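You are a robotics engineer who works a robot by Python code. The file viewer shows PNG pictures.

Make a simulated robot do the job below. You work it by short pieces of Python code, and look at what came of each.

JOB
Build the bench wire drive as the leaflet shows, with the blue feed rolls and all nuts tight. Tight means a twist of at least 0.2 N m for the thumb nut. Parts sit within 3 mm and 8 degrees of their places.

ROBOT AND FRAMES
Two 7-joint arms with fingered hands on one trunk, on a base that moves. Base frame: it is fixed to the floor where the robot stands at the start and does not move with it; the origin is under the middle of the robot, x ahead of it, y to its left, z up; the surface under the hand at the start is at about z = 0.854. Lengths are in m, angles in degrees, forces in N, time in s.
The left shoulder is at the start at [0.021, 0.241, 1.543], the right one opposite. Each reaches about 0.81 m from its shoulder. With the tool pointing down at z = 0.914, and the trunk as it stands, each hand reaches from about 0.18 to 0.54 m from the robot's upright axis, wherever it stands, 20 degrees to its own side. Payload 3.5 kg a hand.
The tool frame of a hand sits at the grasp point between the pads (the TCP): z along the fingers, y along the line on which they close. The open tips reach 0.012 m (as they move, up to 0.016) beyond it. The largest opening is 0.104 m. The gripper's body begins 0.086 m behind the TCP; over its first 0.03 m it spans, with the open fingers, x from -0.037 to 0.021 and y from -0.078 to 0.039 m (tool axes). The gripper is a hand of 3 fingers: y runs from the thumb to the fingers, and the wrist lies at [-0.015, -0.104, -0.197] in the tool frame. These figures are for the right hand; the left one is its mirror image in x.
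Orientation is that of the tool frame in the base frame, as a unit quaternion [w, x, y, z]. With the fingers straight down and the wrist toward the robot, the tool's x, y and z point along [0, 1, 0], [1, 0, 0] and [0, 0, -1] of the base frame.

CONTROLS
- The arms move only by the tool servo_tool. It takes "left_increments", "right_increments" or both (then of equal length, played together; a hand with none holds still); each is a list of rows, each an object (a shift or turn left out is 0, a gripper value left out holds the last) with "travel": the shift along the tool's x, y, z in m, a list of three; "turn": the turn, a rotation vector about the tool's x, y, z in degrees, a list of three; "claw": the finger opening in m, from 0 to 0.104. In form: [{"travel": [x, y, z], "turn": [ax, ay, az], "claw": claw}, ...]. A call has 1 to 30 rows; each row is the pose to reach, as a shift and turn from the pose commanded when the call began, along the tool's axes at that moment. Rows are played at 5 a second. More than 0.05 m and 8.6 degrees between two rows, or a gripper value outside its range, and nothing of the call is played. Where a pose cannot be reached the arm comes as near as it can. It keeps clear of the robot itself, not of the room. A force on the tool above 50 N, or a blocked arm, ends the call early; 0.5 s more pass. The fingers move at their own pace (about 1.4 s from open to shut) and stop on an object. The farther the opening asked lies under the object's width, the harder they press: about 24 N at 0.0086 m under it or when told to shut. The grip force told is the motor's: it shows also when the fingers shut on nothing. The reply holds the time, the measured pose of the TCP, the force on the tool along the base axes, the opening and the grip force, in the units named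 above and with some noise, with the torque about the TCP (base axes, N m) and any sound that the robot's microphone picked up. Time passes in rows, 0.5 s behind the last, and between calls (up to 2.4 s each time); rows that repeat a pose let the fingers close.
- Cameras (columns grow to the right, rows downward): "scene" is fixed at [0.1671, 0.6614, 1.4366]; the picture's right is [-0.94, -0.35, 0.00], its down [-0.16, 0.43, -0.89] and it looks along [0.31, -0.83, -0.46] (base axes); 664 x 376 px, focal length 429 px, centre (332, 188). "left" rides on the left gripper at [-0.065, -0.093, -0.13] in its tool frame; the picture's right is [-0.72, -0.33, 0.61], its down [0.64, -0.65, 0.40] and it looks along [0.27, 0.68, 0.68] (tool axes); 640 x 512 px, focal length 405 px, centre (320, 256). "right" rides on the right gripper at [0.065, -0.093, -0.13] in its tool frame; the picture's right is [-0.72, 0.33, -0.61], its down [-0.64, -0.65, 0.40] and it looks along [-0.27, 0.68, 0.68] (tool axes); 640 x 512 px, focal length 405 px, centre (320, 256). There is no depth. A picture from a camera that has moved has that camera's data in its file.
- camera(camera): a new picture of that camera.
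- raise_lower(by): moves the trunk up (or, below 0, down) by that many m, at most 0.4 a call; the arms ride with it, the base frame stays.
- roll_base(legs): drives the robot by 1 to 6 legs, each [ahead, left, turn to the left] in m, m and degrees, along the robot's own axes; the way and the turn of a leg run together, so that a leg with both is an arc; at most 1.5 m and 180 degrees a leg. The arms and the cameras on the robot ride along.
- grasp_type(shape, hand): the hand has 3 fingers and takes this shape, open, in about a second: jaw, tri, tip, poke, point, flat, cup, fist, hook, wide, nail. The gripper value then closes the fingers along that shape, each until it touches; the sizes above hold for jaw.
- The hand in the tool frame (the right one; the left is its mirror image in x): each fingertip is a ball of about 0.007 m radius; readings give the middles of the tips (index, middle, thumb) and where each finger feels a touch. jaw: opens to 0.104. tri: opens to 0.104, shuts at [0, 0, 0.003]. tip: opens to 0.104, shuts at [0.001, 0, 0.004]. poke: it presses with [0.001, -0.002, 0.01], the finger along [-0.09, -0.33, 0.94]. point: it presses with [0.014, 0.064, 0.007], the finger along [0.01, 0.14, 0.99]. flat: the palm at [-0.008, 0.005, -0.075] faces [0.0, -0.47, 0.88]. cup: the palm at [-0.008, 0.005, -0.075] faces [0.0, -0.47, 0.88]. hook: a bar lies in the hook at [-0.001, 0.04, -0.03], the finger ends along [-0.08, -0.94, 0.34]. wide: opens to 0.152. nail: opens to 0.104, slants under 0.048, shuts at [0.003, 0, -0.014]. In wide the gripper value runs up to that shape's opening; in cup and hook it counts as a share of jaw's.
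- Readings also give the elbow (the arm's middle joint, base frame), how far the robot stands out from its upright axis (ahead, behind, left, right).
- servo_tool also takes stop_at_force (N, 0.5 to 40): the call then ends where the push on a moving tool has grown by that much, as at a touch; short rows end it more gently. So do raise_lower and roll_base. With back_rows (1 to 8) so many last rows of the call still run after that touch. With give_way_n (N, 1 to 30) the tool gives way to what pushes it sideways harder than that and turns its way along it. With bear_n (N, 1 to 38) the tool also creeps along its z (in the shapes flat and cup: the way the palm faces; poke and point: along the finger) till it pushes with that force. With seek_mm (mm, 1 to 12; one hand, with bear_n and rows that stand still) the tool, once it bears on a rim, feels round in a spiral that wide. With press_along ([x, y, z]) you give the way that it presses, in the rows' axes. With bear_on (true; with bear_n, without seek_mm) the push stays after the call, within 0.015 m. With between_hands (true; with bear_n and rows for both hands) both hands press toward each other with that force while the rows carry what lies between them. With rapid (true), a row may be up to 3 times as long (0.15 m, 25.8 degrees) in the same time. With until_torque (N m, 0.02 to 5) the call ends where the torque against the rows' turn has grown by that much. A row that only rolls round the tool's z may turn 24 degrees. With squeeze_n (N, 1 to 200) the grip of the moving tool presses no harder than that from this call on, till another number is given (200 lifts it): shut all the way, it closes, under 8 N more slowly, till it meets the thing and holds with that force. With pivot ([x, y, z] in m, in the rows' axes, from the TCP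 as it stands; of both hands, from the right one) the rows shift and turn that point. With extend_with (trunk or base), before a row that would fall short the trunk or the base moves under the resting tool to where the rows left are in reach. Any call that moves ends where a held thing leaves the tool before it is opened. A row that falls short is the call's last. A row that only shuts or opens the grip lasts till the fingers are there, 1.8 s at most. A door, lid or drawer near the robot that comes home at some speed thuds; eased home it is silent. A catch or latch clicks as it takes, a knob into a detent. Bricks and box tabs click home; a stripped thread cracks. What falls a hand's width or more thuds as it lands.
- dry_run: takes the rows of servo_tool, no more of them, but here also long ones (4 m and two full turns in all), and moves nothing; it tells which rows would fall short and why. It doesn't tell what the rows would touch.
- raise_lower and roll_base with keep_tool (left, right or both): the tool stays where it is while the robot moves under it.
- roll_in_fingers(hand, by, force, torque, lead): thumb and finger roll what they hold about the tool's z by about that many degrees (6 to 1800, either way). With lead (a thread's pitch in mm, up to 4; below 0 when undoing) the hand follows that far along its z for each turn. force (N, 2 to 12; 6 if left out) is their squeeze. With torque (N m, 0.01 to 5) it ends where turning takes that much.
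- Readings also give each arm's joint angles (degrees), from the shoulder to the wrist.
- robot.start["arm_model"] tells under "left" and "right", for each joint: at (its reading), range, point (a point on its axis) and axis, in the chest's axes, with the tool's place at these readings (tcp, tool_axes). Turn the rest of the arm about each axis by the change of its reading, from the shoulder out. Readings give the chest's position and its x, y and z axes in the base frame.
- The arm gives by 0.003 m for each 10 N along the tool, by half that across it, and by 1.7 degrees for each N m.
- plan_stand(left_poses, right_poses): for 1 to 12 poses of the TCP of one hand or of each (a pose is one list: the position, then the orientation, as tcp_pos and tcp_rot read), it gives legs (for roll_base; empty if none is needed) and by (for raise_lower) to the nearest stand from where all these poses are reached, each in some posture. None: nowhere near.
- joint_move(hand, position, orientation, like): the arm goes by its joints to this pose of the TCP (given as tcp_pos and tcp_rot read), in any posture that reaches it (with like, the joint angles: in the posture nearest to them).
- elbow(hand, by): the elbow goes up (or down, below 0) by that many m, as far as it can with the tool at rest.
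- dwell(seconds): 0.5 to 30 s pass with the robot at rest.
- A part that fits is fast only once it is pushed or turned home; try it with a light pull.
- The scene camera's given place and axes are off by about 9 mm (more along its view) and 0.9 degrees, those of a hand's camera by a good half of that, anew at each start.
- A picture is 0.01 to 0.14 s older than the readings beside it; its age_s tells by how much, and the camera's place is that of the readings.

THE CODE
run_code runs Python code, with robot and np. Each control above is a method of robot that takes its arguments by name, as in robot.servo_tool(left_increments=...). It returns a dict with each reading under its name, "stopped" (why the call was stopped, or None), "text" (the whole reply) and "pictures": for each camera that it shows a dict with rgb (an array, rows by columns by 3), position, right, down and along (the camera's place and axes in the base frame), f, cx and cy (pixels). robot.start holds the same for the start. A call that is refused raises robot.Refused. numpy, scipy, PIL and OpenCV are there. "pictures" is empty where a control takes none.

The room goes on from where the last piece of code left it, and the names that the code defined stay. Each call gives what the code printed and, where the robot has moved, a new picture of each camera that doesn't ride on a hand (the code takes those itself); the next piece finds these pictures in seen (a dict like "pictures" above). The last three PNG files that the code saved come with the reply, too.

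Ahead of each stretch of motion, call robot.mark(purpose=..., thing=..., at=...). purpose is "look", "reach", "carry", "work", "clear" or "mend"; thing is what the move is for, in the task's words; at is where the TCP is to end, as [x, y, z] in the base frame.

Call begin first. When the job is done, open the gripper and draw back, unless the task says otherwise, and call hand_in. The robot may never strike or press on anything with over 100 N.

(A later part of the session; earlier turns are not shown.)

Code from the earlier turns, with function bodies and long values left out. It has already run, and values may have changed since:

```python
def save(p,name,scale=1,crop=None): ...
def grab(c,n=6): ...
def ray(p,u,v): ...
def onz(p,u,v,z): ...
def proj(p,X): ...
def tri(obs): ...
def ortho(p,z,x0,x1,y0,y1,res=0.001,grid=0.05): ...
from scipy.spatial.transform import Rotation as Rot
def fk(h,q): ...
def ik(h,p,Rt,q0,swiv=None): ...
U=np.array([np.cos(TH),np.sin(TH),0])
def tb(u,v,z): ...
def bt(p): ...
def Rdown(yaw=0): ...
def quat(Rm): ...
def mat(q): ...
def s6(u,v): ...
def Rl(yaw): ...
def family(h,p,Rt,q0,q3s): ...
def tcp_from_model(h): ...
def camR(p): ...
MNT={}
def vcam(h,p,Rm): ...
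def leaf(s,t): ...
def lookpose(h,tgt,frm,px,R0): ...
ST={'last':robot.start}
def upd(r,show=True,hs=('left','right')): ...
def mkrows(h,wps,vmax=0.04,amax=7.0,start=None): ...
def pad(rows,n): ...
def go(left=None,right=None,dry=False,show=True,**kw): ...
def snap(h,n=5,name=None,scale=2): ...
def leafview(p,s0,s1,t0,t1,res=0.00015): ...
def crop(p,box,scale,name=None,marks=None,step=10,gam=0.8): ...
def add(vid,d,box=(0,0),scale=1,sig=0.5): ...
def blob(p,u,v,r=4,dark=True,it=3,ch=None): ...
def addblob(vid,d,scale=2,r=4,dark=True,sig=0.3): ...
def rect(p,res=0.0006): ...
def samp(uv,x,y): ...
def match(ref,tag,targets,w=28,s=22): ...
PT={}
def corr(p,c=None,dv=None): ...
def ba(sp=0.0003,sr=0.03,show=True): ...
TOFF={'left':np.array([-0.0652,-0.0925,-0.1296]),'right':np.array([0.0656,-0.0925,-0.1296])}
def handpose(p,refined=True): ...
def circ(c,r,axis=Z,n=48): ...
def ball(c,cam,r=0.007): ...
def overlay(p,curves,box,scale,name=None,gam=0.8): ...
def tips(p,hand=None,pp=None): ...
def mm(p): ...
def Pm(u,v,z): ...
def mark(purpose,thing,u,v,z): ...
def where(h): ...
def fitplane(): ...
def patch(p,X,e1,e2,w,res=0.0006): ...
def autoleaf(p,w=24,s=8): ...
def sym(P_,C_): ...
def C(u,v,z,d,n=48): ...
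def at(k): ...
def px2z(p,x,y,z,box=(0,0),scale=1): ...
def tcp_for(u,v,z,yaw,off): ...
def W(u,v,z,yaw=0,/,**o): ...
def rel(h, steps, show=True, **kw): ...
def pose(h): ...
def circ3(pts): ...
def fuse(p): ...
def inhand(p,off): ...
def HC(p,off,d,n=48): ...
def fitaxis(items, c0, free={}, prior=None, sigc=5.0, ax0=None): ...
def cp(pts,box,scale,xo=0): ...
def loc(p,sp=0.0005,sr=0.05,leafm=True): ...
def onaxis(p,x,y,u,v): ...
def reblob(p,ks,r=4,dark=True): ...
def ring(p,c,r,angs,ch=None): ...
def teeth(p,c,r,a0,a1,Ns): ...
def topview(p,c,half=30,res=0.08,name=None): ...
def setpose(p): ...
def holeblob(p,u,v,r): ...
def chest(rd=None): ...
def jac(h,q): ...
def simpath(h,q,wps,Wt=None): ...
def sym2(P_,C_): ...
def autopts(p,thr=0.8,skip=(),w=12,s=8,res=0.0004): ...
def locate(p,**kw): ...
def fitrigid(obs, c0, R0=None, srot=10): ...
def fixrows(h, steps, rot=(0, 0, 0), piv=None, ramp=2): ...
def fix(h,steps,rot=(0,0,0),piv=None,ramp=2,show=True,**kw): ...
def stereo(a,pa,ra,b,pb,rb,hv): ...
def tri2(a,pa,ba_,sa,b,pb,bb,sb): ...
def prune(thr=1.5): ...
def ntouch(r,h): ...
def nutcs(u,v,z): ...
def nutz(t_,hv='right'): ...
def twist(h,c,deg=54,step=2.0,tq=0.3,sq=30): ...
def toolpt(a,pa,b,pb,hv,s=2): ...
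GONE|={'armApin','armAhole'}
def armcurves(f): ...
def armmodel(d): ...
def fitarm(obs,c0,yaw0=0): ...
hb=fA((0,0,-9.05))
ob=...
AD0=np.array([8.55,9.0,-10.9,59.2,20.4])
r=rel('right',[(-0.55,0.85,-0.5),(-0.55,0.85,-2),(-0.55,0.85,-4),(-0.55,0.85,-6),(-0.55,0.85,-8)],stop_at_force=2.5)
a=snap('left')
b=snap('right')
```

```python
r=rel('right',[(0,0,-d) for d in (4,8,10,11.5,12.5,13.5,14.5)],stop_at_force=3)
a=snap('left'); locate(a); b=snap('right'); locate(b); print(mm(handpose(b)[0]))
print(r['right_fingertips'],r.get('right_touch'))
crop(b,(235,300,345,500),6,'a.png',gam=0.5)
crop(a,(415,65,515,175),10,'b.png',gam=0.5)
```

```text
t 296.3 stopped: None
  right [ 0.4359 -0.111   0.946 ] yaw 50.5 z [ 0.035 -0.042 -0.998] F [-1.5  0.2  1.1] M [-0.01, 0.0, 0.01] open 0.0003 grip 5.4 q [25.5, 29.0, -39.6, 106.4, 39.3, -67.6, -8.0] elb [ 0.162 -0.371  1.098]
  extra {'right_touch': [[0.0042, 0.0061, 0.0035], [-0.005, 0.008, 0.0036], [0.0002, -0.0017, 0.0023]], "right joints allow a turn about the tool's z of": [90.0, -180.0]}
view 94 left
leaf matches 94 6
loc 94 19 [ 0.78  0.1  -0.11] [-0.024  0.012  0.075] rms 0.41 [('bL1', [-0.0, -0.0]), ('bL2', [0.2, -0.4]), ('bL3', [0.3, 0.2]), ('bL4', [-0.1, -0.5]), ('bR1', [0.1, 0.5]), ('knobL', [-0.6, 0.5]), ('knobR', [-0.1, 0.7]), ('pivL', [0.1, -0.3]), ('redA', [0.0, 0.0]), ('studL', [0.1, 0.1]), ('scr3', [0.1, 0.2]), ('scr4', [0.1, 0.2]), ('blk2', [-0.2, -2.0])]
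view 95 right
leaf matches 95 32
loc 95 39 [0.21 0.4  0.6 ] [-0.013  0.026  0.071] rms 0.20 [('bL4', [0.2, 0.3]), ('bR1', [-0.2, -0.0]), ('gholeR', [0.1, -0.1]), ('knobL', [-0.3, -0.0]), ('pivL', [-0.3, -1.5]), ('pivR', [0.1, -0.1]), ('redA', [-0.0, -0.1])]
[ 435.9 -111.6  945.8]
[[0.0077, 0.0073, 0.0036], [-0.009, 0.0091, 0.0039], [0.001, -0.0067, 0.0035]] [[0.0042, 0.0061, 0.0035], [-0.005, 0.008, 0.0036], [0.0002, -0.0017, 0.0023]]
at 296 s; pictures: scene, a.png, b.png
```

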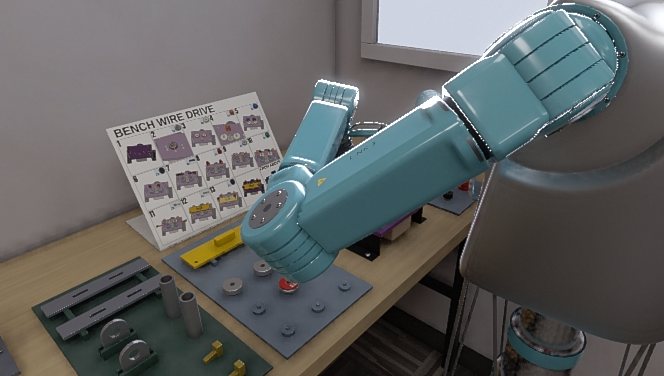

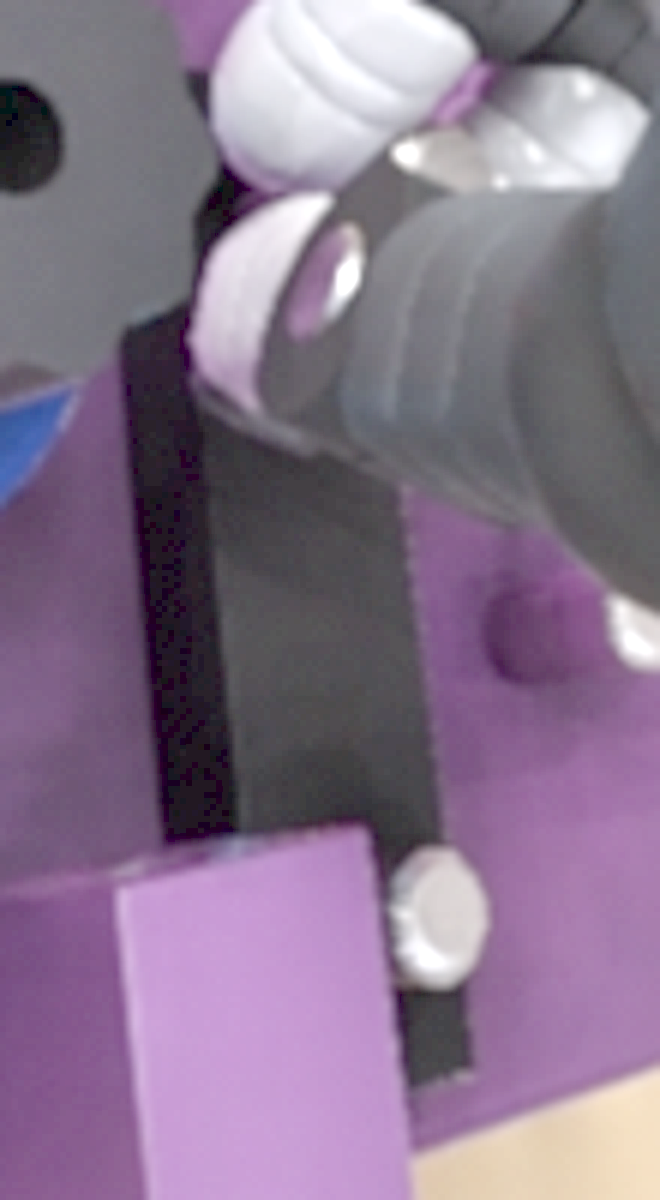

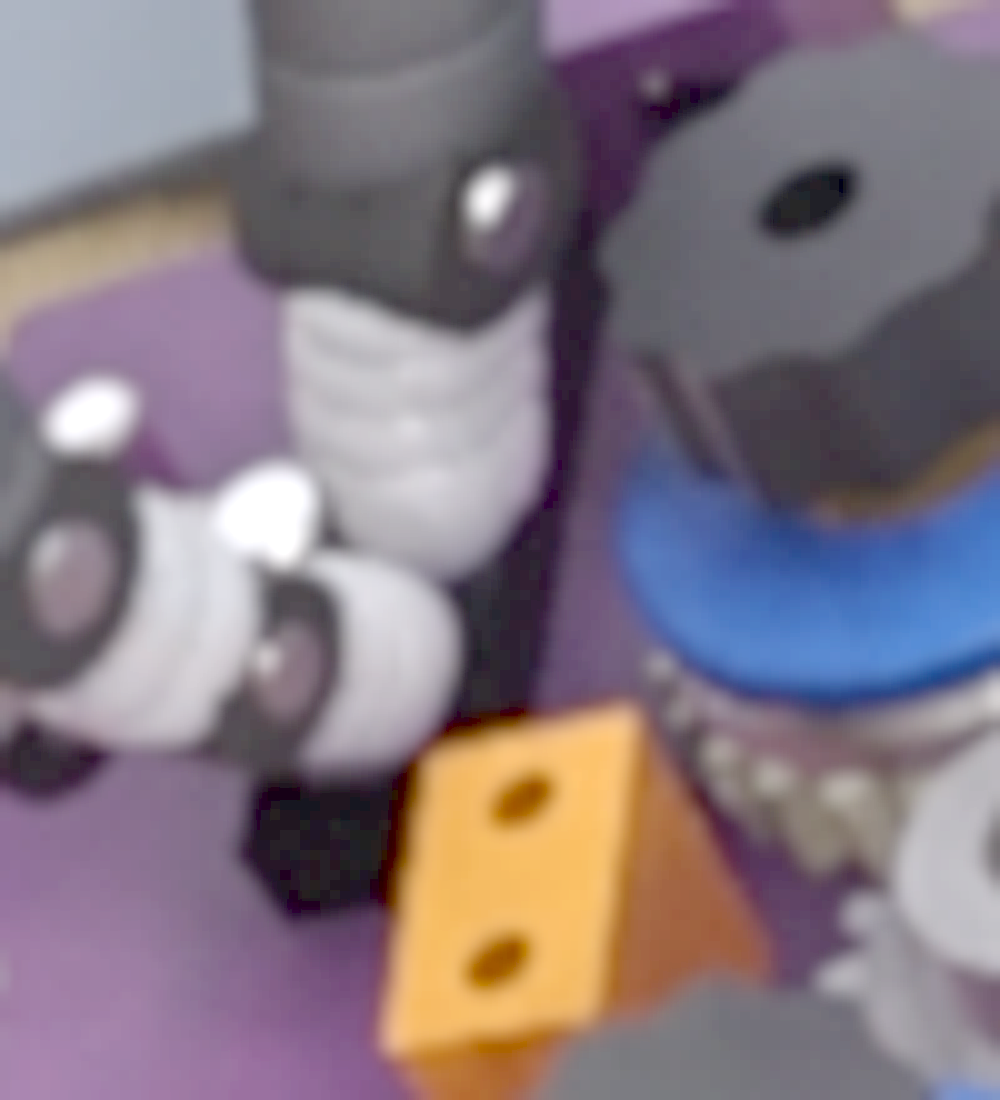

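```python
ob=[(b,cp([q],(235,300),6)[0],k) for k,q in dict(hR=(474,1075)).items()]
ob+=[(a,cp([q],(415,65),10)[0],k) for k,q in dict(pRb=(293,918),pR=(237,852),pin=(268,515)).items()]
for p,px,k in ob:
    m=armmodel(AD0)[k]; print(k,px2z(p,px[0],px[1],931.4+m[2]),'nominal',(np.array([436.15,-154.56,931.4])+Rot.from_euler('z',-0.75,degrees=True).apply(m)).round(1))
q0=ST['last']['right_joint angles']
path=[W(436,-111,975,50),W(470,-180,1000,25),W(520,-290,985,-25),W(555,-375,940,-65),W(563,-394,910,-75),W(563,-394,890,-75),W(555,-380,940,-70),W(510,-280,1000,0),W(460,-150,1010,60),W(440,-45,1000,105),W(437,-38,946,105)]
for w,o in zip(path,simpath('right',q0,path)): print(mm(w[0]),o)
print([j['range'] for j in robot.start['arm_model']['right']['joints']] if 'joints' in robot.start['arm_model']['right'] else robot.start['arm_model']['right'])
```

```text
hR [ 444.1 -165.9  931.4] nominal [ 444.6 -165.6  931.4]
pRb [446.2 -95.3 922.4] nominal [445.5 -95.5 922.4]
pR [446.8 -95.3 931.4] nominal [445.5 -95.5 931.4]
pin [ 437.3 -107.9  951.8] nominal [ 436.8 -108.4  951.8]
[ 436. -111.  975.] (array([ 27.7,  29.5, -37.4, 108.4,  44.1, -71.4,  -6.4]), array([ 171.3, -374.6, 1106.2]))
[ 470. -180. 1000.] (array([ 25.7,  31.7, -29.1, 111.3,  33.4, -76.7,  12.9]), array([ 162.5, -388.1, 1109.3]))
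[ 520. -290.  985.] (array([ 26.2,  25.1, -21.2, 100.5,   5.5, -87.1,  45.5]), array([ 171.3, -359.8, 1098.4]))
[ 555. -375.  940.] (array([ 36.3,  16.8, -16.6,  70.6, -12.2, -88.7,  71.6]), array([ 220.1, -320.8, 1115.1]))
[ 563. -394.  910.] (array([ 41.6,  14. , -15.8,  54.4, -15.9, -84. ,  80.8]), array([ 242.6, -306.9, 1130.6]))
[ 563. -394.  890.] (array([ 42.1,  13.2, -16.2,  49.3, -16.4, -80. ,  82.7]), array([ 245.1, -302.5, 1131.7]))
[ 555. -380.  940.] (array([ 37.9,  15.7, -16. ,  67.6, -14. , -90.2,  75.1]), array([ 227.2, -315.8, 1119.3]))
[ 510. -280. 1000.] (array([ 25. ,  33.2, -20.3, 104.6,  24.8, -78.3,  25.2]), array([ 158.8, -398.1, 1113.9]))
[ 460. -150. 1010.] (array([ 34.1,  32.9, -32.9, 102.6,  59.9, -75.6, -22.6]), array([ 193. , -392.1, 1131.6]))
[ 440.  -45. 1000.] (array([ 48.1,  16.4, -45.8,  80.8,  75. , -86.7, -61. ]), array([ 260.5, -306.9, 1149.7]))
[437. -38. 946.] (array([ 44.7,  14.4, -47.8,  74.4,  72.5, -81.2, -66.9]), array([ 249.8, -295.9, 1134.6]))
{'at': [-30.6, 52.65, 17.88, 123.45, 42.33, -57.89, 19.5], 'range': [[-66.0, 170.0], [-23.0, 147.0], [-147.0, 147.0], [2.0, 144.0], [-164.0, 164.0], [-115.0, 115.0], [-172.0, 172.0]], 'point': [[0.02, -0.1735, 0.0], [0.02, -0.2405, 0.0], [-0.008, -0.3124, -0.0473], [-0.0461, -0.4856, -0.1654], [0.0468, -0.4824, -0.177], [0.228, -0.4289, -0.1659], [0.2612, -0.4289, -0.2097]], 'axis': [[0.0, -1.0, 0.0], [-0.8607, 0.0, 0.5091], [-0.3089, -0.7949, -0.5222], [0.1209, -0.5774, 0.8074], [0.9574, 0.2828, 0.0589], [0.266, -0.9426, 0.2016], [0.6041, 0.0, -0.7969]], 'slides': [False, False, False, False, False, False, False], 'tcp': [0.333, -0.4138, -0.3628], 'tool_axes': [[0.0, 1.0, 0.0], [1.0, 0.0, 0.0029], [0.0029, 0.0, -1.0]]}
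at 296 s; pictures: none, as the robot has not moved
```

```python
setpose(b); p0,R0=pose('right'); c0=mm(p0)
mark('clear','pressure arm',c0[0],c0[1],975)
r=rel('right',[(0,0,1.5,0.012),(0,0,1.5,0.012),(0,0,12,0.012),(0,0,30,0.012)])
mark('reach','pressure arm',563,-394,912)
r=go(right=[W(462,-160,1000,28,claw=0.016),W(520,-290,985,-25),W(553,-372,945,-62),W(563,-394,914,-75,v=0.02)])
b=snap('right',name='a.png'); a=snap('left',name='b.png'); locate(a); locate(b); print(mm(handpose(b)[0]))
```

```text
t 297.5 stopped: None
  right [ 0.4354 -0.1116  0.9749] yaw 50.5 z [ 0.035 -0.042 -0.998] F [-0.4 -0.1 -0.4] M [0.01, -0.04, -0.01] open 0.0124 grip 0.0 q [27.6, 29.5, -38.6, 110.2, 40.7, -72.2, -5.8] elb [ 0.171 -0.375  1.104]
  extra {"right joints allow a turn about the tool's z of": [100.0, -180.0]}
t 302.0 stopped: None
  right [ 0.5648 -0.3938  0.915 ] yaw -75.1 z [ 0.002  0.001 -1.   ] F [0.6 0.5 0.5] M [0.0, -0.01, -0.01] open 0.0157 grip 0.1 q [41.7, 13.4, -14.2, 54.8, -17.2, -84.3, 79.8] elb [ 0.243 -0.305  1.131]
  extra {"right joints allow a turn about the tool's z of": [20.0, -120.0]}
view 96 right
view 97 left
leaf matches 97 6
loc 97 23 [ 0.77  0.13 -0.07] [-0.033  0.006  0.082] rms 0.22 [('bL1', [0.0, -0.1]), ('bL2', [0.1, -0.6]), ('bL3', [0.1, 0.3]), ('bL4', [-0.1, -0.2]), ('bR1', [0.2, 0.3]), ('bR2', [0.6, 0.1]), ('bR3', [-0.2, 0.3]), ('knobL', [-0.6, 0.5]), ('knobR', [0.1, -0.3]), ('pivL', [0.1, -0.1]), ('pivR', [-0.1, -0.1]), ('redA', [0.0, 0.0]), ('studL', [0.1, -0.1]), ('scr3', [0.1, 0.1]), ('scr4', [0.1, 0.2]), ('tubeA', [-0.0, -0.0]), ('tubeB', [-0.1, 0.2])]
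leaf matches 96 0
[ 564.5 -393.   915.1]
at 302 s; pictures: scene, a.png, b.png
```

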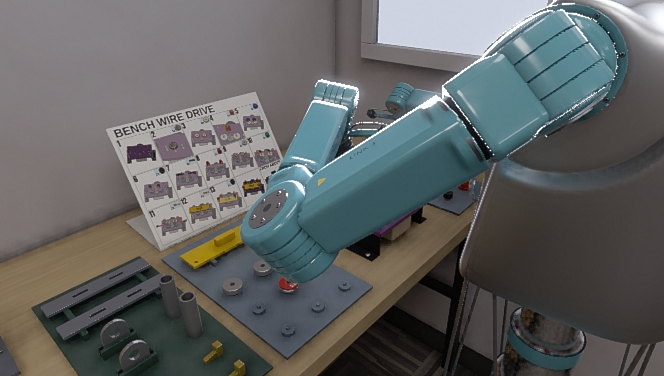

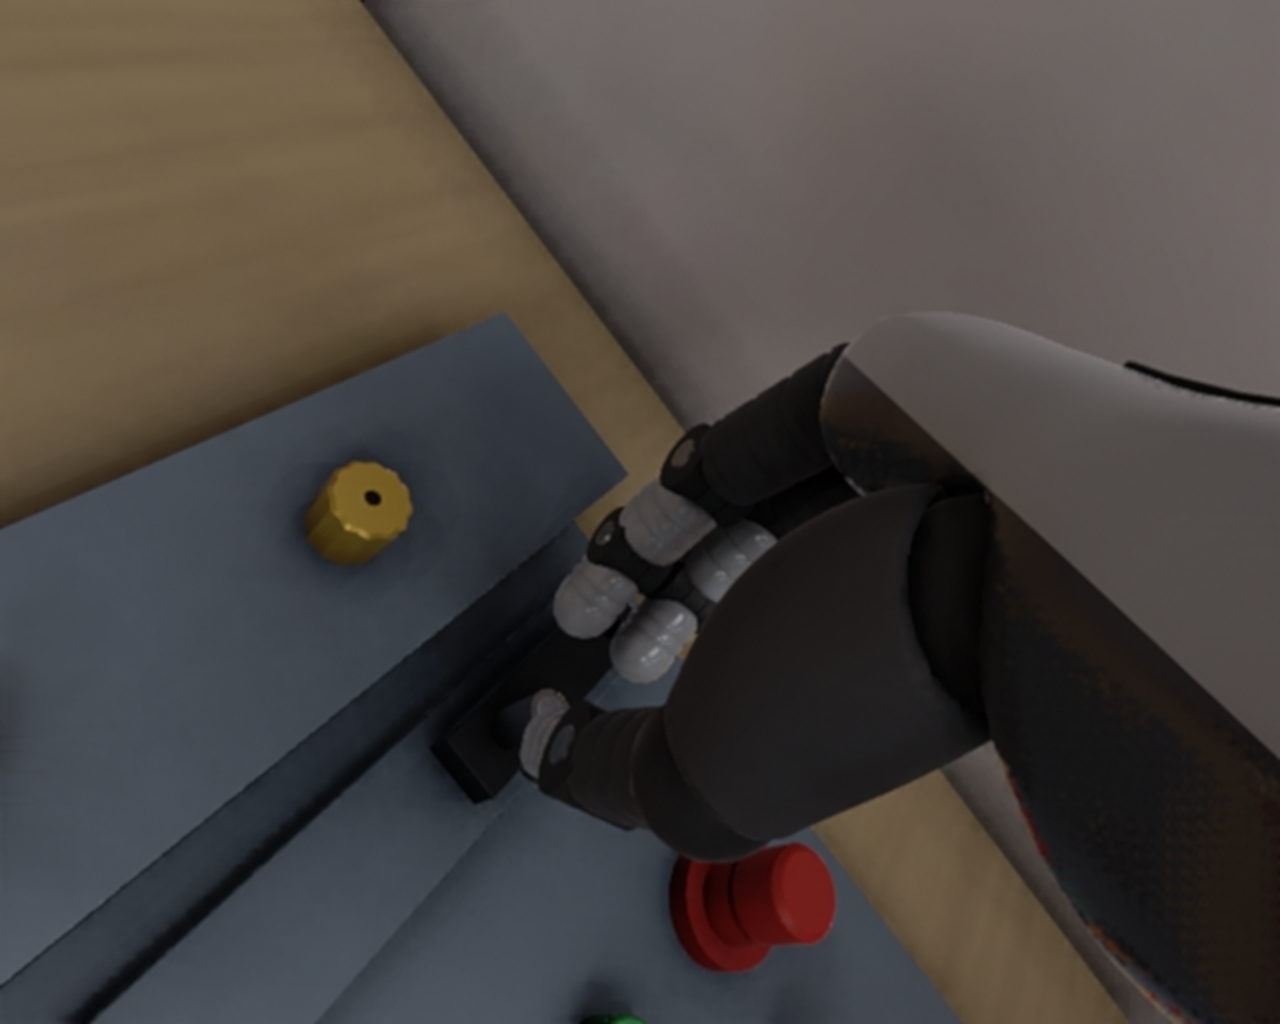

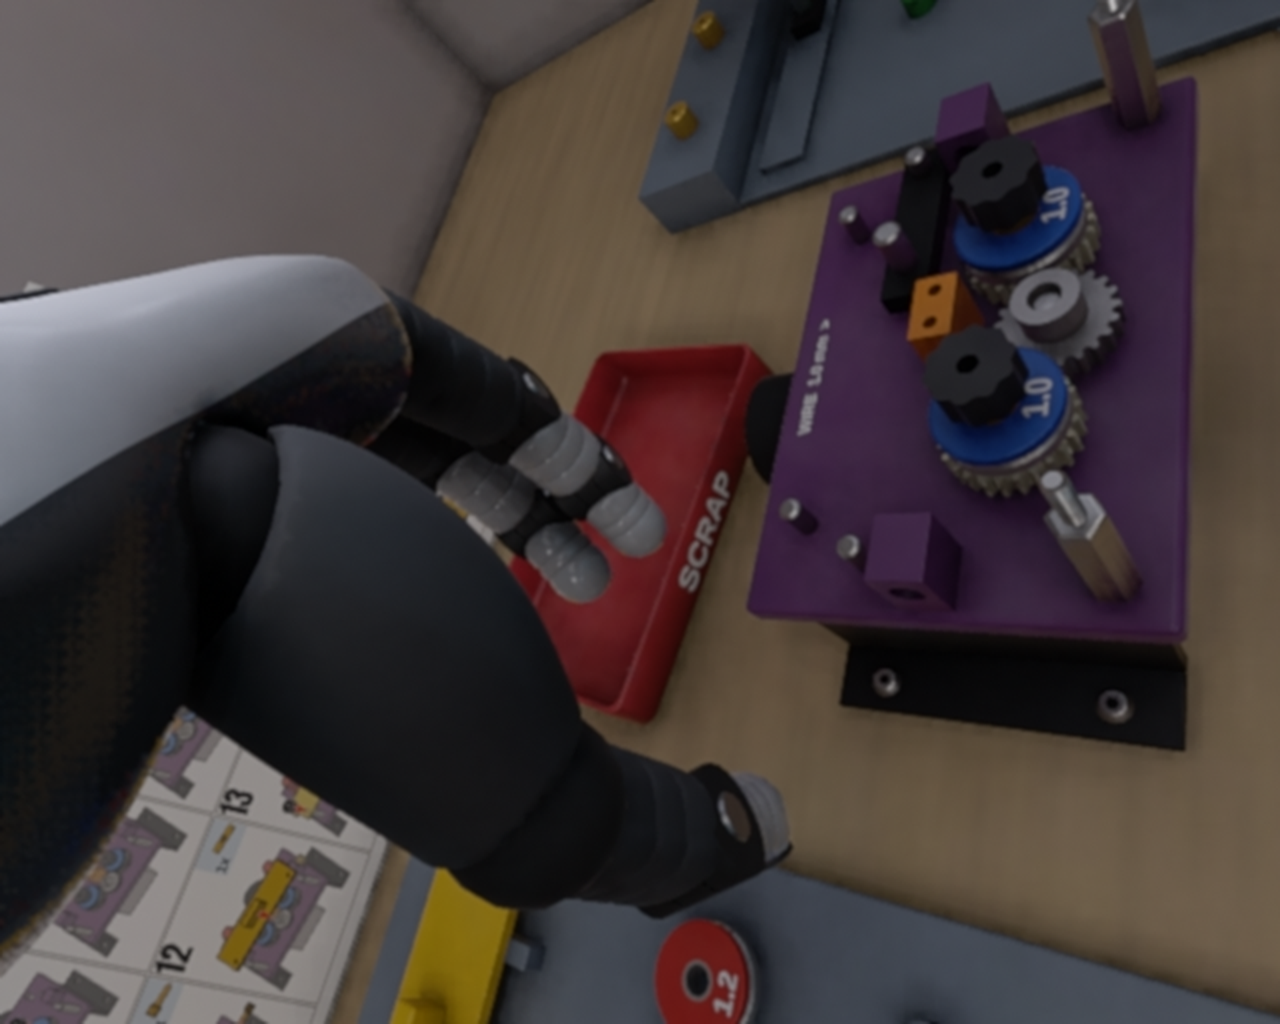

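```python
vB0=b
crop(b,(200,300,330,420),8,'a.png',gam=0.5)
crop(b,(320,405,430,500),9,'b.png',gam=0.6)
crop(b,(140,220,220,295),10,'c.png',gam=0.7)
print([ (k,proj(corr(b),PT[k]).round(1)) for k in ('tubeB','armBpin','knA','capA')], at('tubeB'),at('armBpin'),at('knA'))
```

```text
[('tubeB', array([187.2, 251.3])), ('armBpin', array([274. , 354.9])), ('knA', array([400.5, 445.8])), ('capA', array([313. , 530.8]))] [ 621.9548 -384.8898  905.0821] [ 562.9715 -393.96    893.0417] [ 481.076  -418.6097  893.3316]
at 302 s; pictures: a.png, b.png, c.png
```

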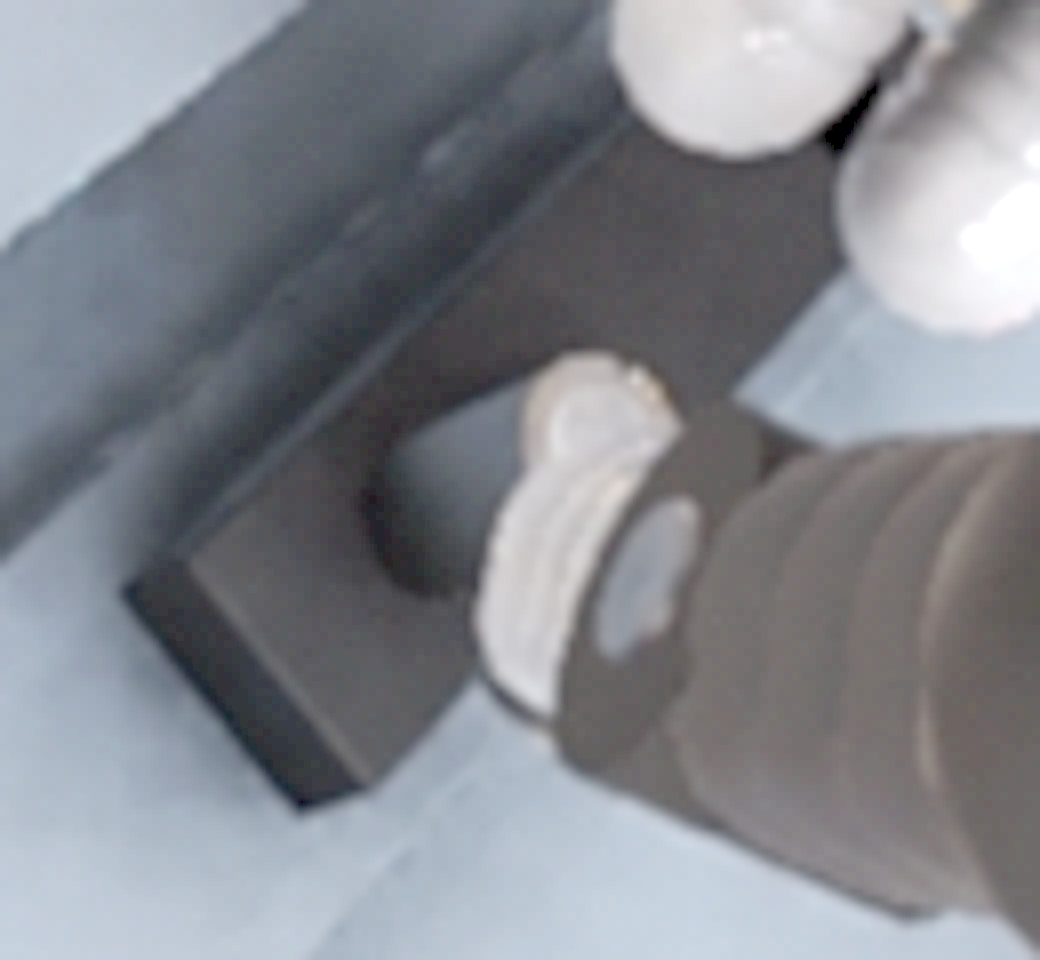

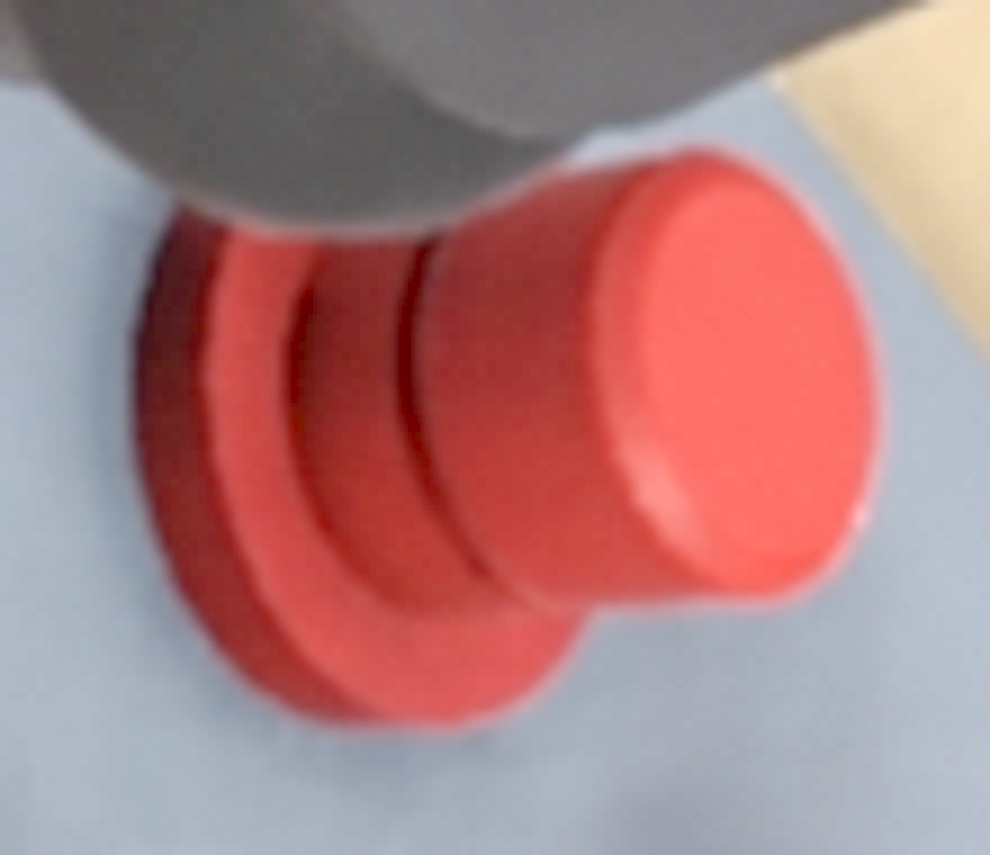

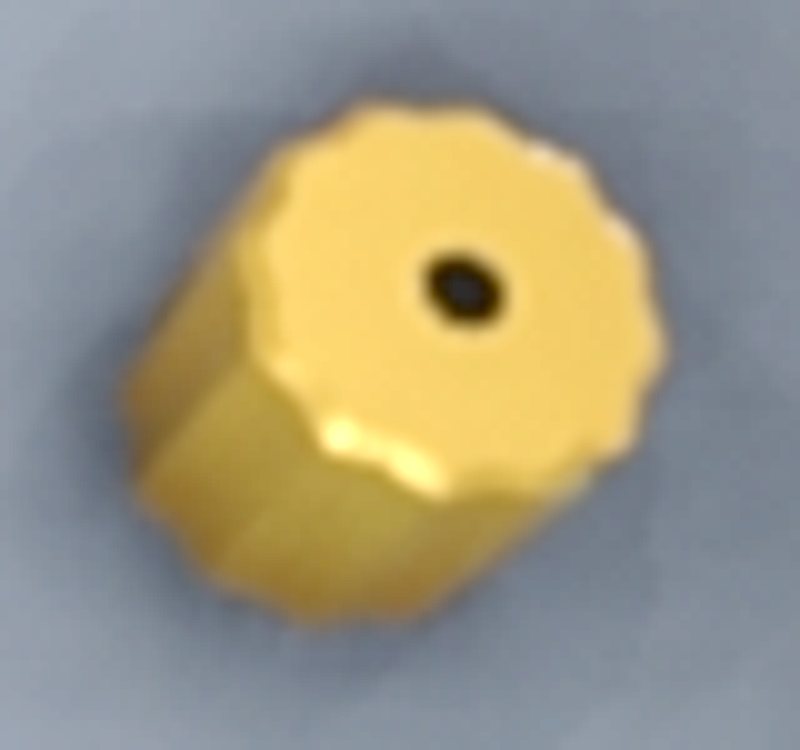

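```python
bx=(200,300)
print('pin',px2z(b,602,428,895.3,bx,8))
c1,c2=px2z(b,186,560,875.3,bx,8),px2z(b,368,790,875.3,bx,8); print(c1,c2,(c1+c2)/2, px2z(b,610,140,875.3,bx,8),px2z(b,845,270,875.3,bx,8))
print('tube',px2z(b,465,290,905,(140,220),10),[px2z(b,x,y,905,(140,220),10) for x,y in [(670,350),(250,250),(365,100),(560,497)]])
kt=cp([(700,148),(780,185),(850,280),(884,400),(868,520),(790,595),(690,580),(620,470),(590,340),(620,210)],(320,405),9)
kf=cp([(228,230),(205,360),(225,500),(280,630),(360,705),(450,725),(540,690),(587,620)],(320,405),9)
kb=cp([(175,215),(135,340),(140,470),(185,600),(260,690)],(320,405),9)
kn=cp([(320,250),(285,360),(300,500),(380,600)],(320,405),9)
def circfit(p,pts,z): 
    Q=np.array([px2z(p,x,y,z) for x,y in pts])[:,:2]; A=np.c_[2*Q,np.ones(len(Q))]; s=np.linalg.lstsq(A,(Q**2).sum(1),rcond=None)[0]; return s[:2].round(1),round(2*np.sqrt(s[2]+s[0]**2+s[1]**2),1)
print('base',circfit(b,kb,860.4))
for z in (865,866.5,868): print(z,circfit(b,kf,z),circfit(b,kn,z))
for z in (892,895,898,901): print(z,circfit(b,kt,z))
```

```text
pin [ 563.5 -393.5  895.3]
[ 571.6 -379.5  875.3] [ 554.6 -379.2  875.3] [ 563.1  -379.35  875.3 ] [ 571.6 -421.4  875.3] [ 553.6 -430.1  875.3]
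tube [ 622.9 -385.4  905. ] [array([ 616.3, -391.3,  905. ]), array([ 628.7, -378.8,  905. ]), array([ 631.7, -387.4,  905. ]), array([ 613.8, -382.7,  905. ])]
base (array([ 480.8, -418.8]), np.float64(34.5))
865 (array([ 479.1, -420.8]), np.float64(35.9)) (array([ 479. , -420.4]), np.float64(23.3))
866.5 (array([ 480.1, -419.8]), np.float64(35.6)) (array([ 480. , -419.3]), np.float64(23.0))
868 (array([ 481.1, -418.7]), np.float64(35.3)) (array([ 481. , -418.3]), np.float64(22.8))
892 (array([ 478.9, -420.4]), np.float64(24.2))
895 (array([ 481.2, -417.9]), np.float64(23.7))
898 (array([ 483.5, -415.4]), np.float64(23.3))
901 (array([ 485.9, -412.9]), np.float64(22.8))
at 302 s; pictures: none, as the robot has not moved
```

```python
GONE|={'armBpin'}
t_=tcp_for(563.4,-393.3,890.3,-75,(-0.3,1.8,0)); print(t_)
setpose(b); mark('reach','pressure arm',*t_)
r=go(right=[W(t_[0],t_[1],903,-75,n=1,claw=0.013),W(*t_,-75,n=2)],stop_at_force=4)
print(r['right_fingertips'],r.get('right_touch'))
b=snap('right'); print(mm(handpose(b)[0]))
crop(b,(220,280,380,420),7,'a.png',gam=0.55)
```

```text
[ 563.2 -391.5  890.3]
t 303.4 stopped: None
  right [ 0.5641 -0.3931  0.8891] yaw -74.9 z [ 0.003 -0.003 -1.   ] F [ 0.3  0.3 -0.1] M [-0.01, 0.03, -0.01] open 0.0137 grip 0.1 q [41.7, 12.5, -14.6, 49.7, -18.1, -79.8, 82.1] elb [ 0.242 -0.297  1.129]
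  extra {"right joints allow a turn about the tool's z of": [20.0, -120.0]}
[[0.0087, 0.0143, 0.0039], [-0.0092, 0.0127, 0.0041], [-0.0001, -0.0147, 0.003]] None
view 98 right
[ 563.  -390.9  889.4]
at 303 s; pictures: scene, a.png
```

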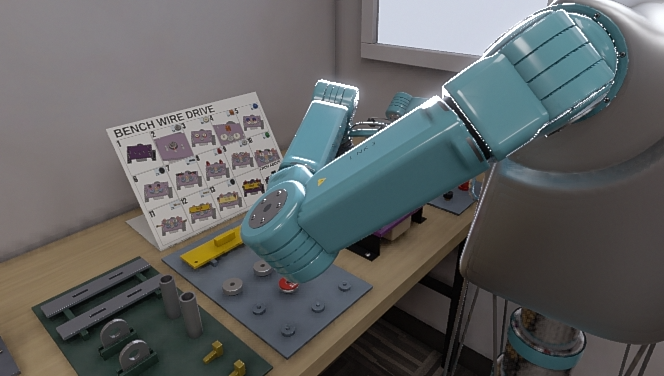

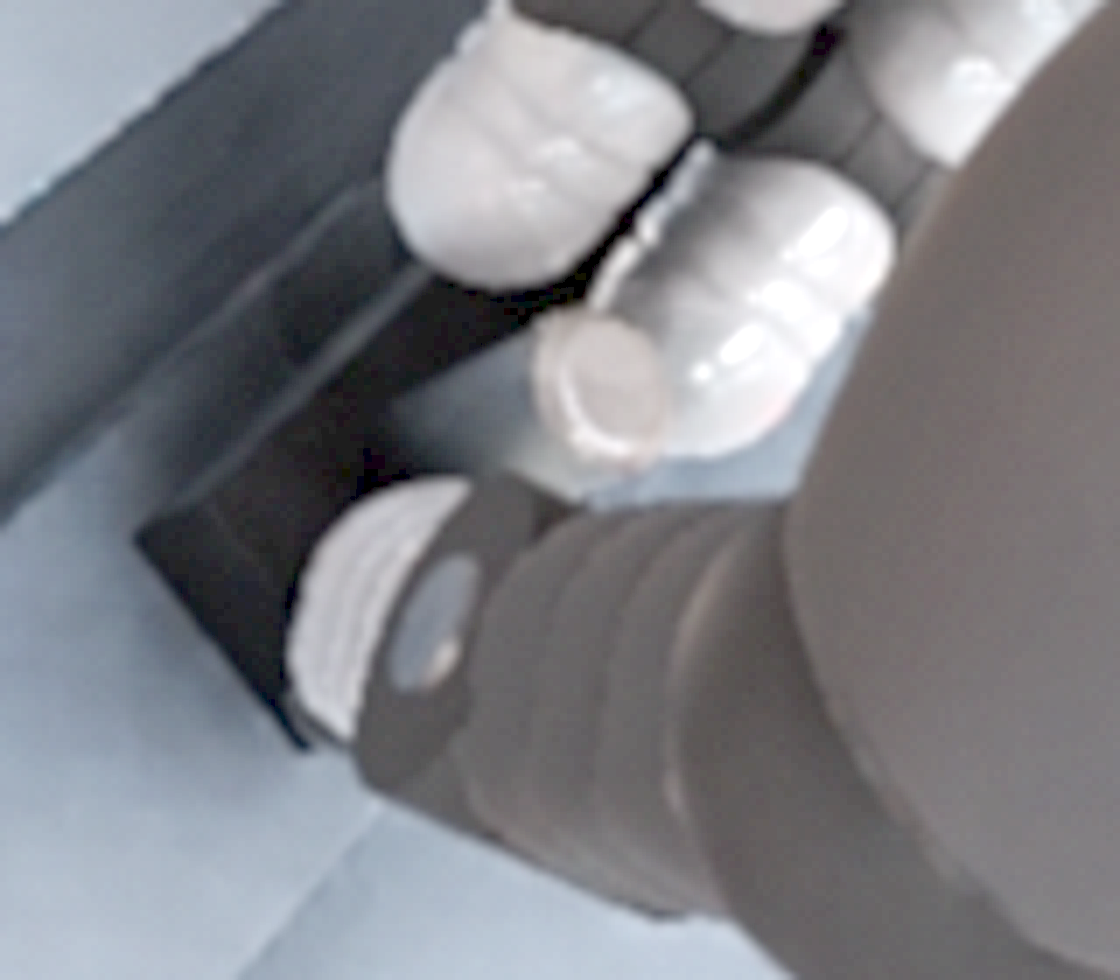

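```python
q=px2z(b,606,390,895.3,(220,280),7); t0,Rm=handpose(b); oh=Rm.T@(Pm(q[0],q[1],886)-t0)*1000; print(q,oh)
dx,dy=np.clip(oh[0]+0.3,-1.5,1.5)/1000,np.clip(oh[1]-2,-1.5,1.5)/1000
r=upd(robot.servo_tool(right_increments=[{'travel':[dx,dy,0],'claw':0.0},{'travel':[dx,dy,0]},{'travel':[dx,dy,0]}],squeeze_n=6),hs=['right'])
print(r['right_fingertips'])
if ntouch(r,'right')==3:
    mark('carry','pressure arm',437.4,-37.7,946)
    r=rel('right',[(-0.3,0,3),(-1,0,8),(-3,0,16),(-5,0,26)],squeeze_n=8)
    print(r['right_fingertips'],r.get('right_touch'))
b=snap('right'); print(mm(handpose(b)[0]))
crop(b,(220,260,380,420),7,'a.png',gam=0.55)
```

```text
[ 563.4 -391.2  895.3] [0.3564 0.3587 3.4151]
t 304.5 stopped: None
  right [ 0.564  -0.39    0.8889] yaw -74.9 z [ 0.005 -0.003 -1.   ] F [ 0.2 -0.3 -0.2] M [0.02, 0.0, 0.01] open 0.0015 grip 4.2 q [41.7, 12.3, -14.7, 49.7, -18.1, -79.9, 82.2] elb [ 0.242 -0.297  1.129]
  extra {'left_mean force': [-0.02, 0.04, 0.17], 'right_mean force': [0.09, 0.06, 0.44], 'right_touch': [[0.0031, 0.0039, 0.0045], [-0.0042, 0.0038, 0.0044], [-0.0006, -0.0042, 0.0022]], "right joints allow a turn about the tool's z of": [20.0, -120.0]}
[[0.0094, 0.0069, 0.0042], [-0.008, 0.0069, 0.0047], [-0.0001, -0.0101, 0.0023]]
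t 305.9 stopped: None
  right [ 0.5583 -0.3902  0.9158] yaw -74.9 z [-0.008 -0.001 -1.   ] F [-0.1 -0.1 -0.4] M [0.02, -0.01, 0.02] open 0.0015 grip 5.2 q [40.3, 13.4, -13.8, 57.9, -17.3, -86.4, 78.9] elb [ 0.238 -0.306  1.125]
  extra {'right_touch': [[0.0045, 0.0038, 0.004], [-0.0046, 0.0045, 0.0044], [-0.0007, -0.0039, 0.0033]], "right joints allow a turn about the tool's z of": [20.0, -130.0]}
[[0.0079, 0.0067, 0.0041], [-0.0085, 0.0061, 0.0042], [-0.0001, -0.0101, 0.0023]] [[0.0045, 0.0038, 0.004], [-0.0046, 0.0045, 0.0044], [-0.0007, -0.0039, 0.0033]]
view 99 right
[ 557.6 -388.4  916.2]
at 306 s; pictures: scene, a.png
```

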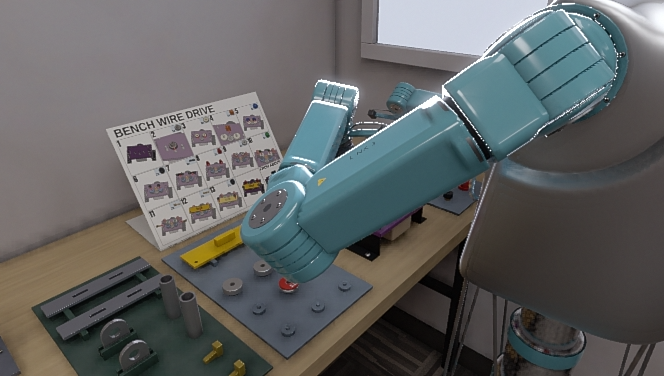

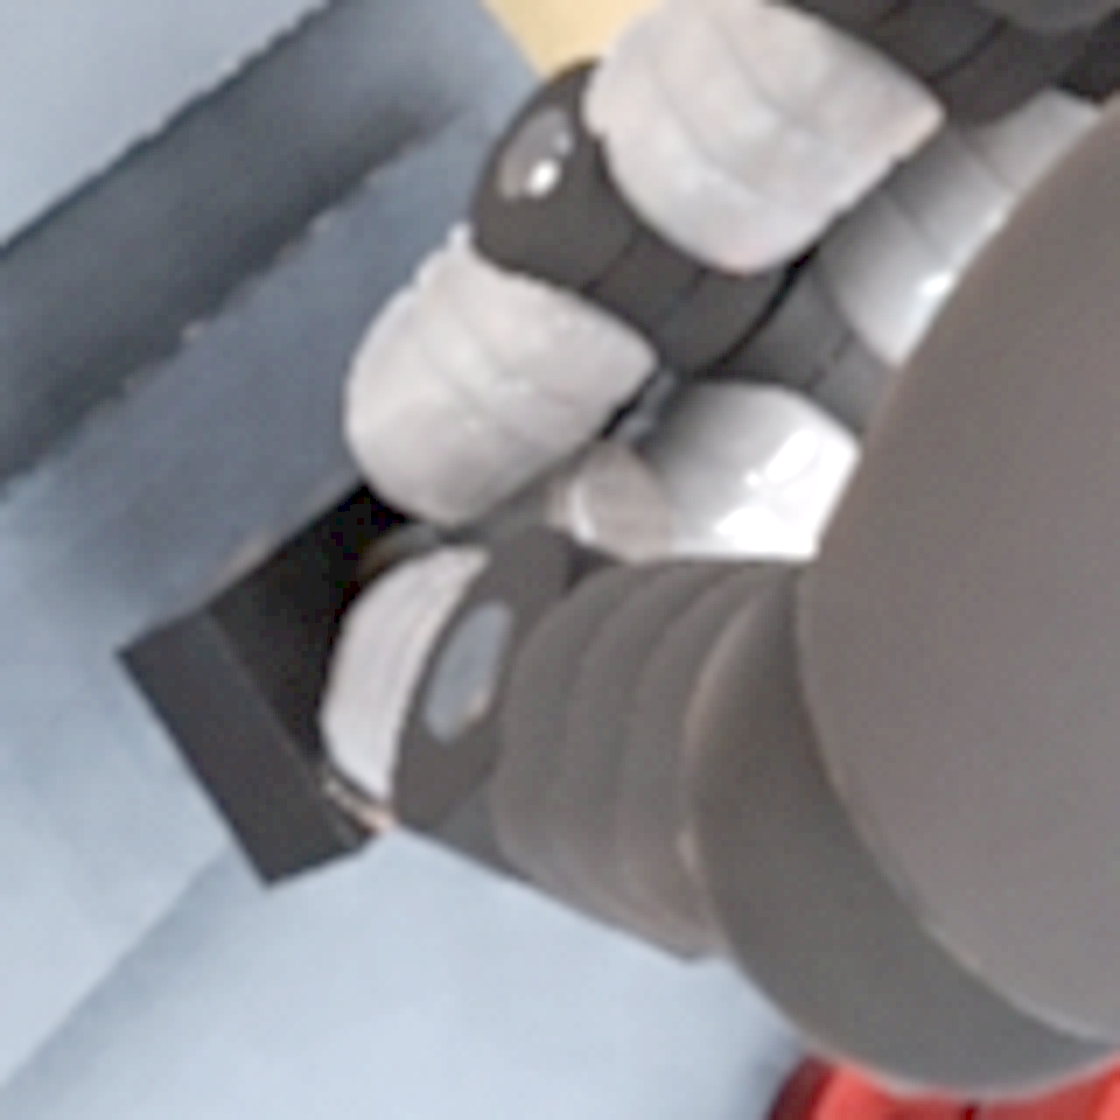

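```python
ob=[(b,cp([q],(220,260),7)[0],k) for k,q in dict(pR=(200,612),pRb=(117,657),pLb=(268,887),pin=(620,500)).items()]
fB,xB=fitarm(ob,(554,-435,902),-3)
t0,Rm=handpose(b)
for k,m in (('hole',(0,0,0)),('pinbase',(0,46.2,0))): print(k,(Rm.T@(Pm(*fB(m))-t0)*1000).round(1))
overlay(b,armcurves(fB),(220,260,380,420),7,'a.png',gam=0.55)
for hp in [(430,120,1040,-48),(440,130,1030,-50),(445,125,1010,-45)]:
    Rm=Rdown(hp[3]); t0=Pm(*hp[:3]); Rw=Rm@MNT['left'][1]; cam=dict(position=t0+Rm@TOFF['left'],right=Rw[:,0],down=Rw[:,1],along=Rw[:,2],f=405,cx=320,cy=256)
    print(hp,mm(cam['position']),[proj(cam,Pm(*x)).round() for x in [(438,9,940),(437,-38,950),(465,-7,936),(437,-108,950),(464,-139,936)]])
```

```text
hole [ 553.69 -433.22  896.98] holeb [ 553.63 -432.12  888.06] pin [ 558.71 -387.63  902.53] rot [ 6.98  0.61 -3.2 ] dims [  8.36   8.99 -10.9   59.29  20.57] sd [1.52 1.82 4.82 2.32 1.21 1.48] res [-0.  -0.3 -0.1  0.2  0.2 -0.1  0.   0.1]
hole [-15.3  42.2  19.2]
pinbase [ 1.4 -0.5 13.6]
(430, 120, 1040, -48) [ 319.7  145.1 1169.6] [array([443., 217.]), array([447., 151.]), array([413., 204.]), array([460.,  75.]), array([440.,  69.])]
(440, 130, 1030, -50) [ 330.6  158.9 1159.6] [array([447., 195.]), array([449., 129.]), array([416., 186.]), array([459.,  55.]), array([437.,  52.])]
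(445, 125, 1010, -45) [ 333.5  144.3 1139.6] [array([456., 183.]), array([465., 109.]), array([424., 170.]), array([483.,  25.]), array([460.,  23.])]
at 306 s; pictures: a.png
```

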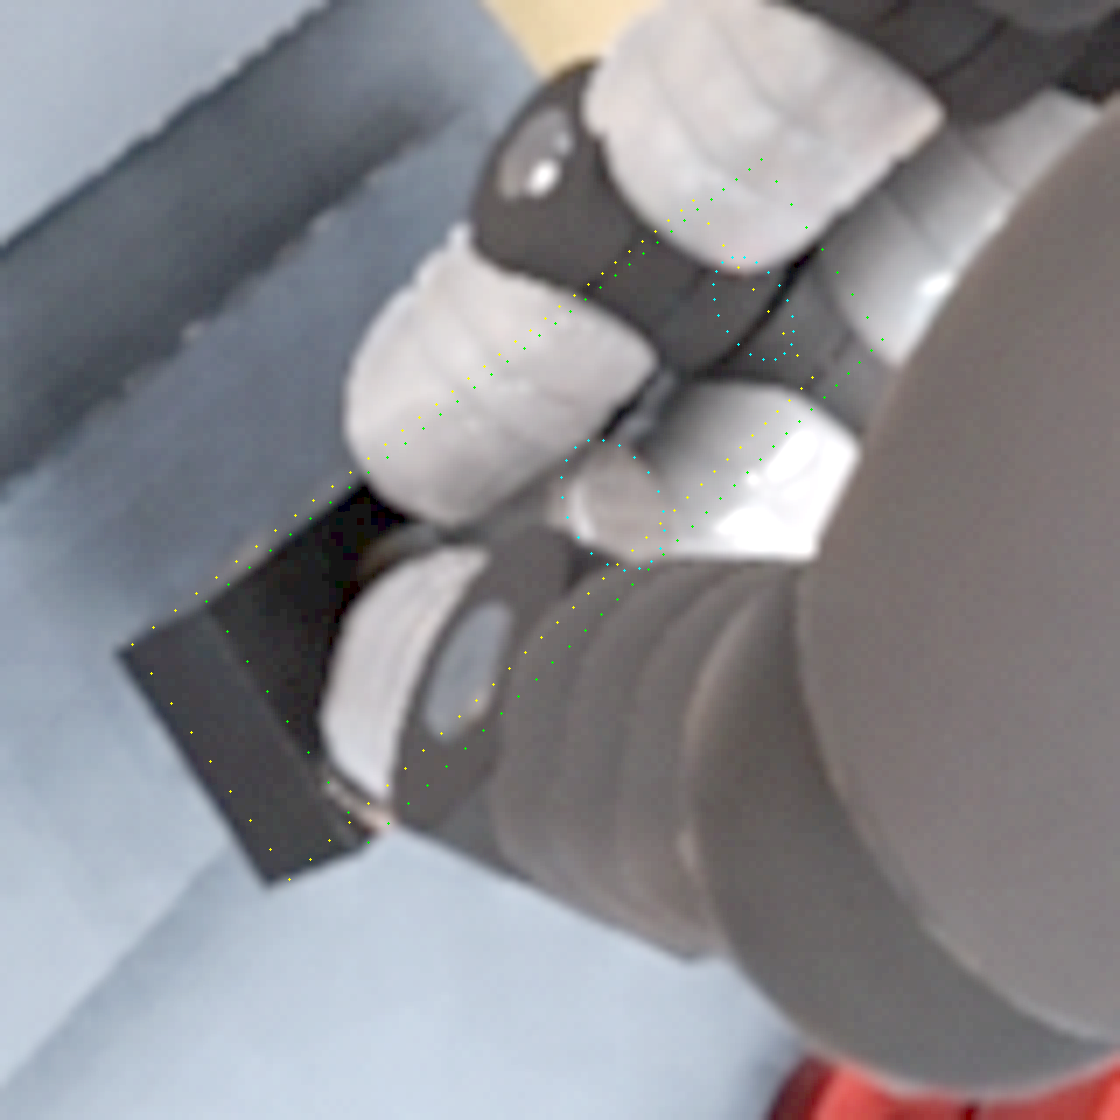

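```python
offB=(-15.3,42.2,19.2)
RB=Rot.from_rotvec(U*np.radians(6)).as_matrix()@Rdown(110.4)
tg=tcp_for(438.35,9.07,961,RB,offB); print(tg)
path=[W(548,-365,950,-65,v=0.025),W(510,-280,1000,0),W(462,-150,1010,62),W(442,-55,1005,104),W(tg[0]+3,tg[1]-2,tg[2]+8,RB,v=0.02),W(*tg,RB,n=1)]
print(len(mkrows('right',path)))
for w,o in zip(path,simpath('right',ST['last']['right_joint angles'],path)): print(mm(w[0]),o)
```

```text
[438.7 -37.6 975.4]
31
[ 548. -365.  950.] (array([ 34.8,  15.4, -15. ,  75. , -14.2, -91.9,  70.2]), array([ 215.5, -314.7, 1109.2]))
[ 510. -280. 1000.] (array([ 24.3,  31.6, -18.5, 104.7,  23.8, -79.1,  23.6]), array([ 158. , -391.9, 1109.1]))
[ 462. -150. 1010.] (array([ 34.1,  31.5, -31.4, 101.2,  60.5, -77.1, -25.9]), array([ 195.1, -386.6, 1129. ]))
[ 442.  -55. 1005.] (array([ 47.3,  17.1, -43.5,  82. ,  74.4, -88.1, -60.6]), array([ 257.9, -311.5, 1147.9]))
[441.7 -39.6 983.4] (array([ 46.1,  14.6, -43. ,  74.9,  78.3, -86.3, -73.2]), array([ 255.5, -298.9, 1141.3]))
[438.7 -37.6 975.4] (array([ 45.3,  14.5, -43.3,  74.7,  77.8, -85.5, -73.7]), array([ 252.7, -298. , 1138. ]))
at 306 s; pictures: none, as the robot has not moved
```

```python
path=[W(548,-365,950,-63,n=2),W(510,-280,1000,0,n=8),W(462,-150,1010,62,n=8),W(442,-55,1005,104,n=6),W(tg[0]+3,tg[1]-2,tg[2]+8,RB,n=2),W(*tg,RB,n=1)]
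mark('carry','pressure arm',tg[0],tg[1],946)
r=go(right=path,left=[W(445,125,1012,-45,n=10)])
print(r['right_fingertips'],r.get('right_touch'))
a=snap('left',name='b.png'); locate(a); b=snap('right',name='a.png'); locate(b); print(mm(handpose(b)[0]))
```

```text
t 311.6 stopped: None
  left [0.4435 0.1249 1.0111] yaw -45.0 z [ 0.003 -0.001 -1.   ] F [-0.7 -0.2  0. ] M [0.0, 0.02, 0.03] open 0.0546 grip 0.1 q [42.4, 41.6, -52.9, 112.7, 49.7, -65.2, 11.2] elb [0.202 0.424 1.17 ]
  right [ 0.4381 -0.0392  0.9741] yaw 110.5 z [ 0.005  0.102 -0.995] F [-0.3  0.5 -1. ] M [0.0, -0.01, 0.0] open 0.0006 grip 5.8 q [45.3, 15.3, -44.0, 75.5, 78.3, -84.9, -73.5] elb [ 0.253 -0.301  1.136]
  extra {'right_touch': [[0.0038, 0.0035, 0.0036], [-0.0047, 0.0046, 0.0039], [0.0, -0.0028, 0.0032]], "left joints allow a turn about the tool's z of": [180.0, -80.0], "right joints allow a turn about the tool's z of": [130.0, -110.0]}
[[0.0087, 0.0063, 0.004], [-0.0079, 0.0068, 0.0048], [-0.0002, -0.0089, 0.003]] [[0.0038, 0.0035, 0.0036], [-0.0047, 0.0046, 0.0039], [0.0, -0.0028, 0.0032]]
view 100 left
leaf matches 100 4
loc 100 10 [ 0.36 -0.3  -0.79] [0.014 0.032 0.025] rms 0.71 [('bL1', [-0.6, -1.1]), ('bL2', [1.0, -2.3]), ('knobL', [-0.1, 0.5]), ('studL', [1.0, 0.8]), ('scr3', [0.2, 0.1]), ('scr4', [0.2, 0.1])]
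view 101 right
leaf matches 101 1
loc 101 2 [ 0.02  0.56 -0.23] [-0.045  0.01   0.008] rms 0.06 [('gholeR', [-0.0, 0.1])]
[438.8 -39.3 974.5]
at 312 s; pictures: scene, b.png, a.png
```

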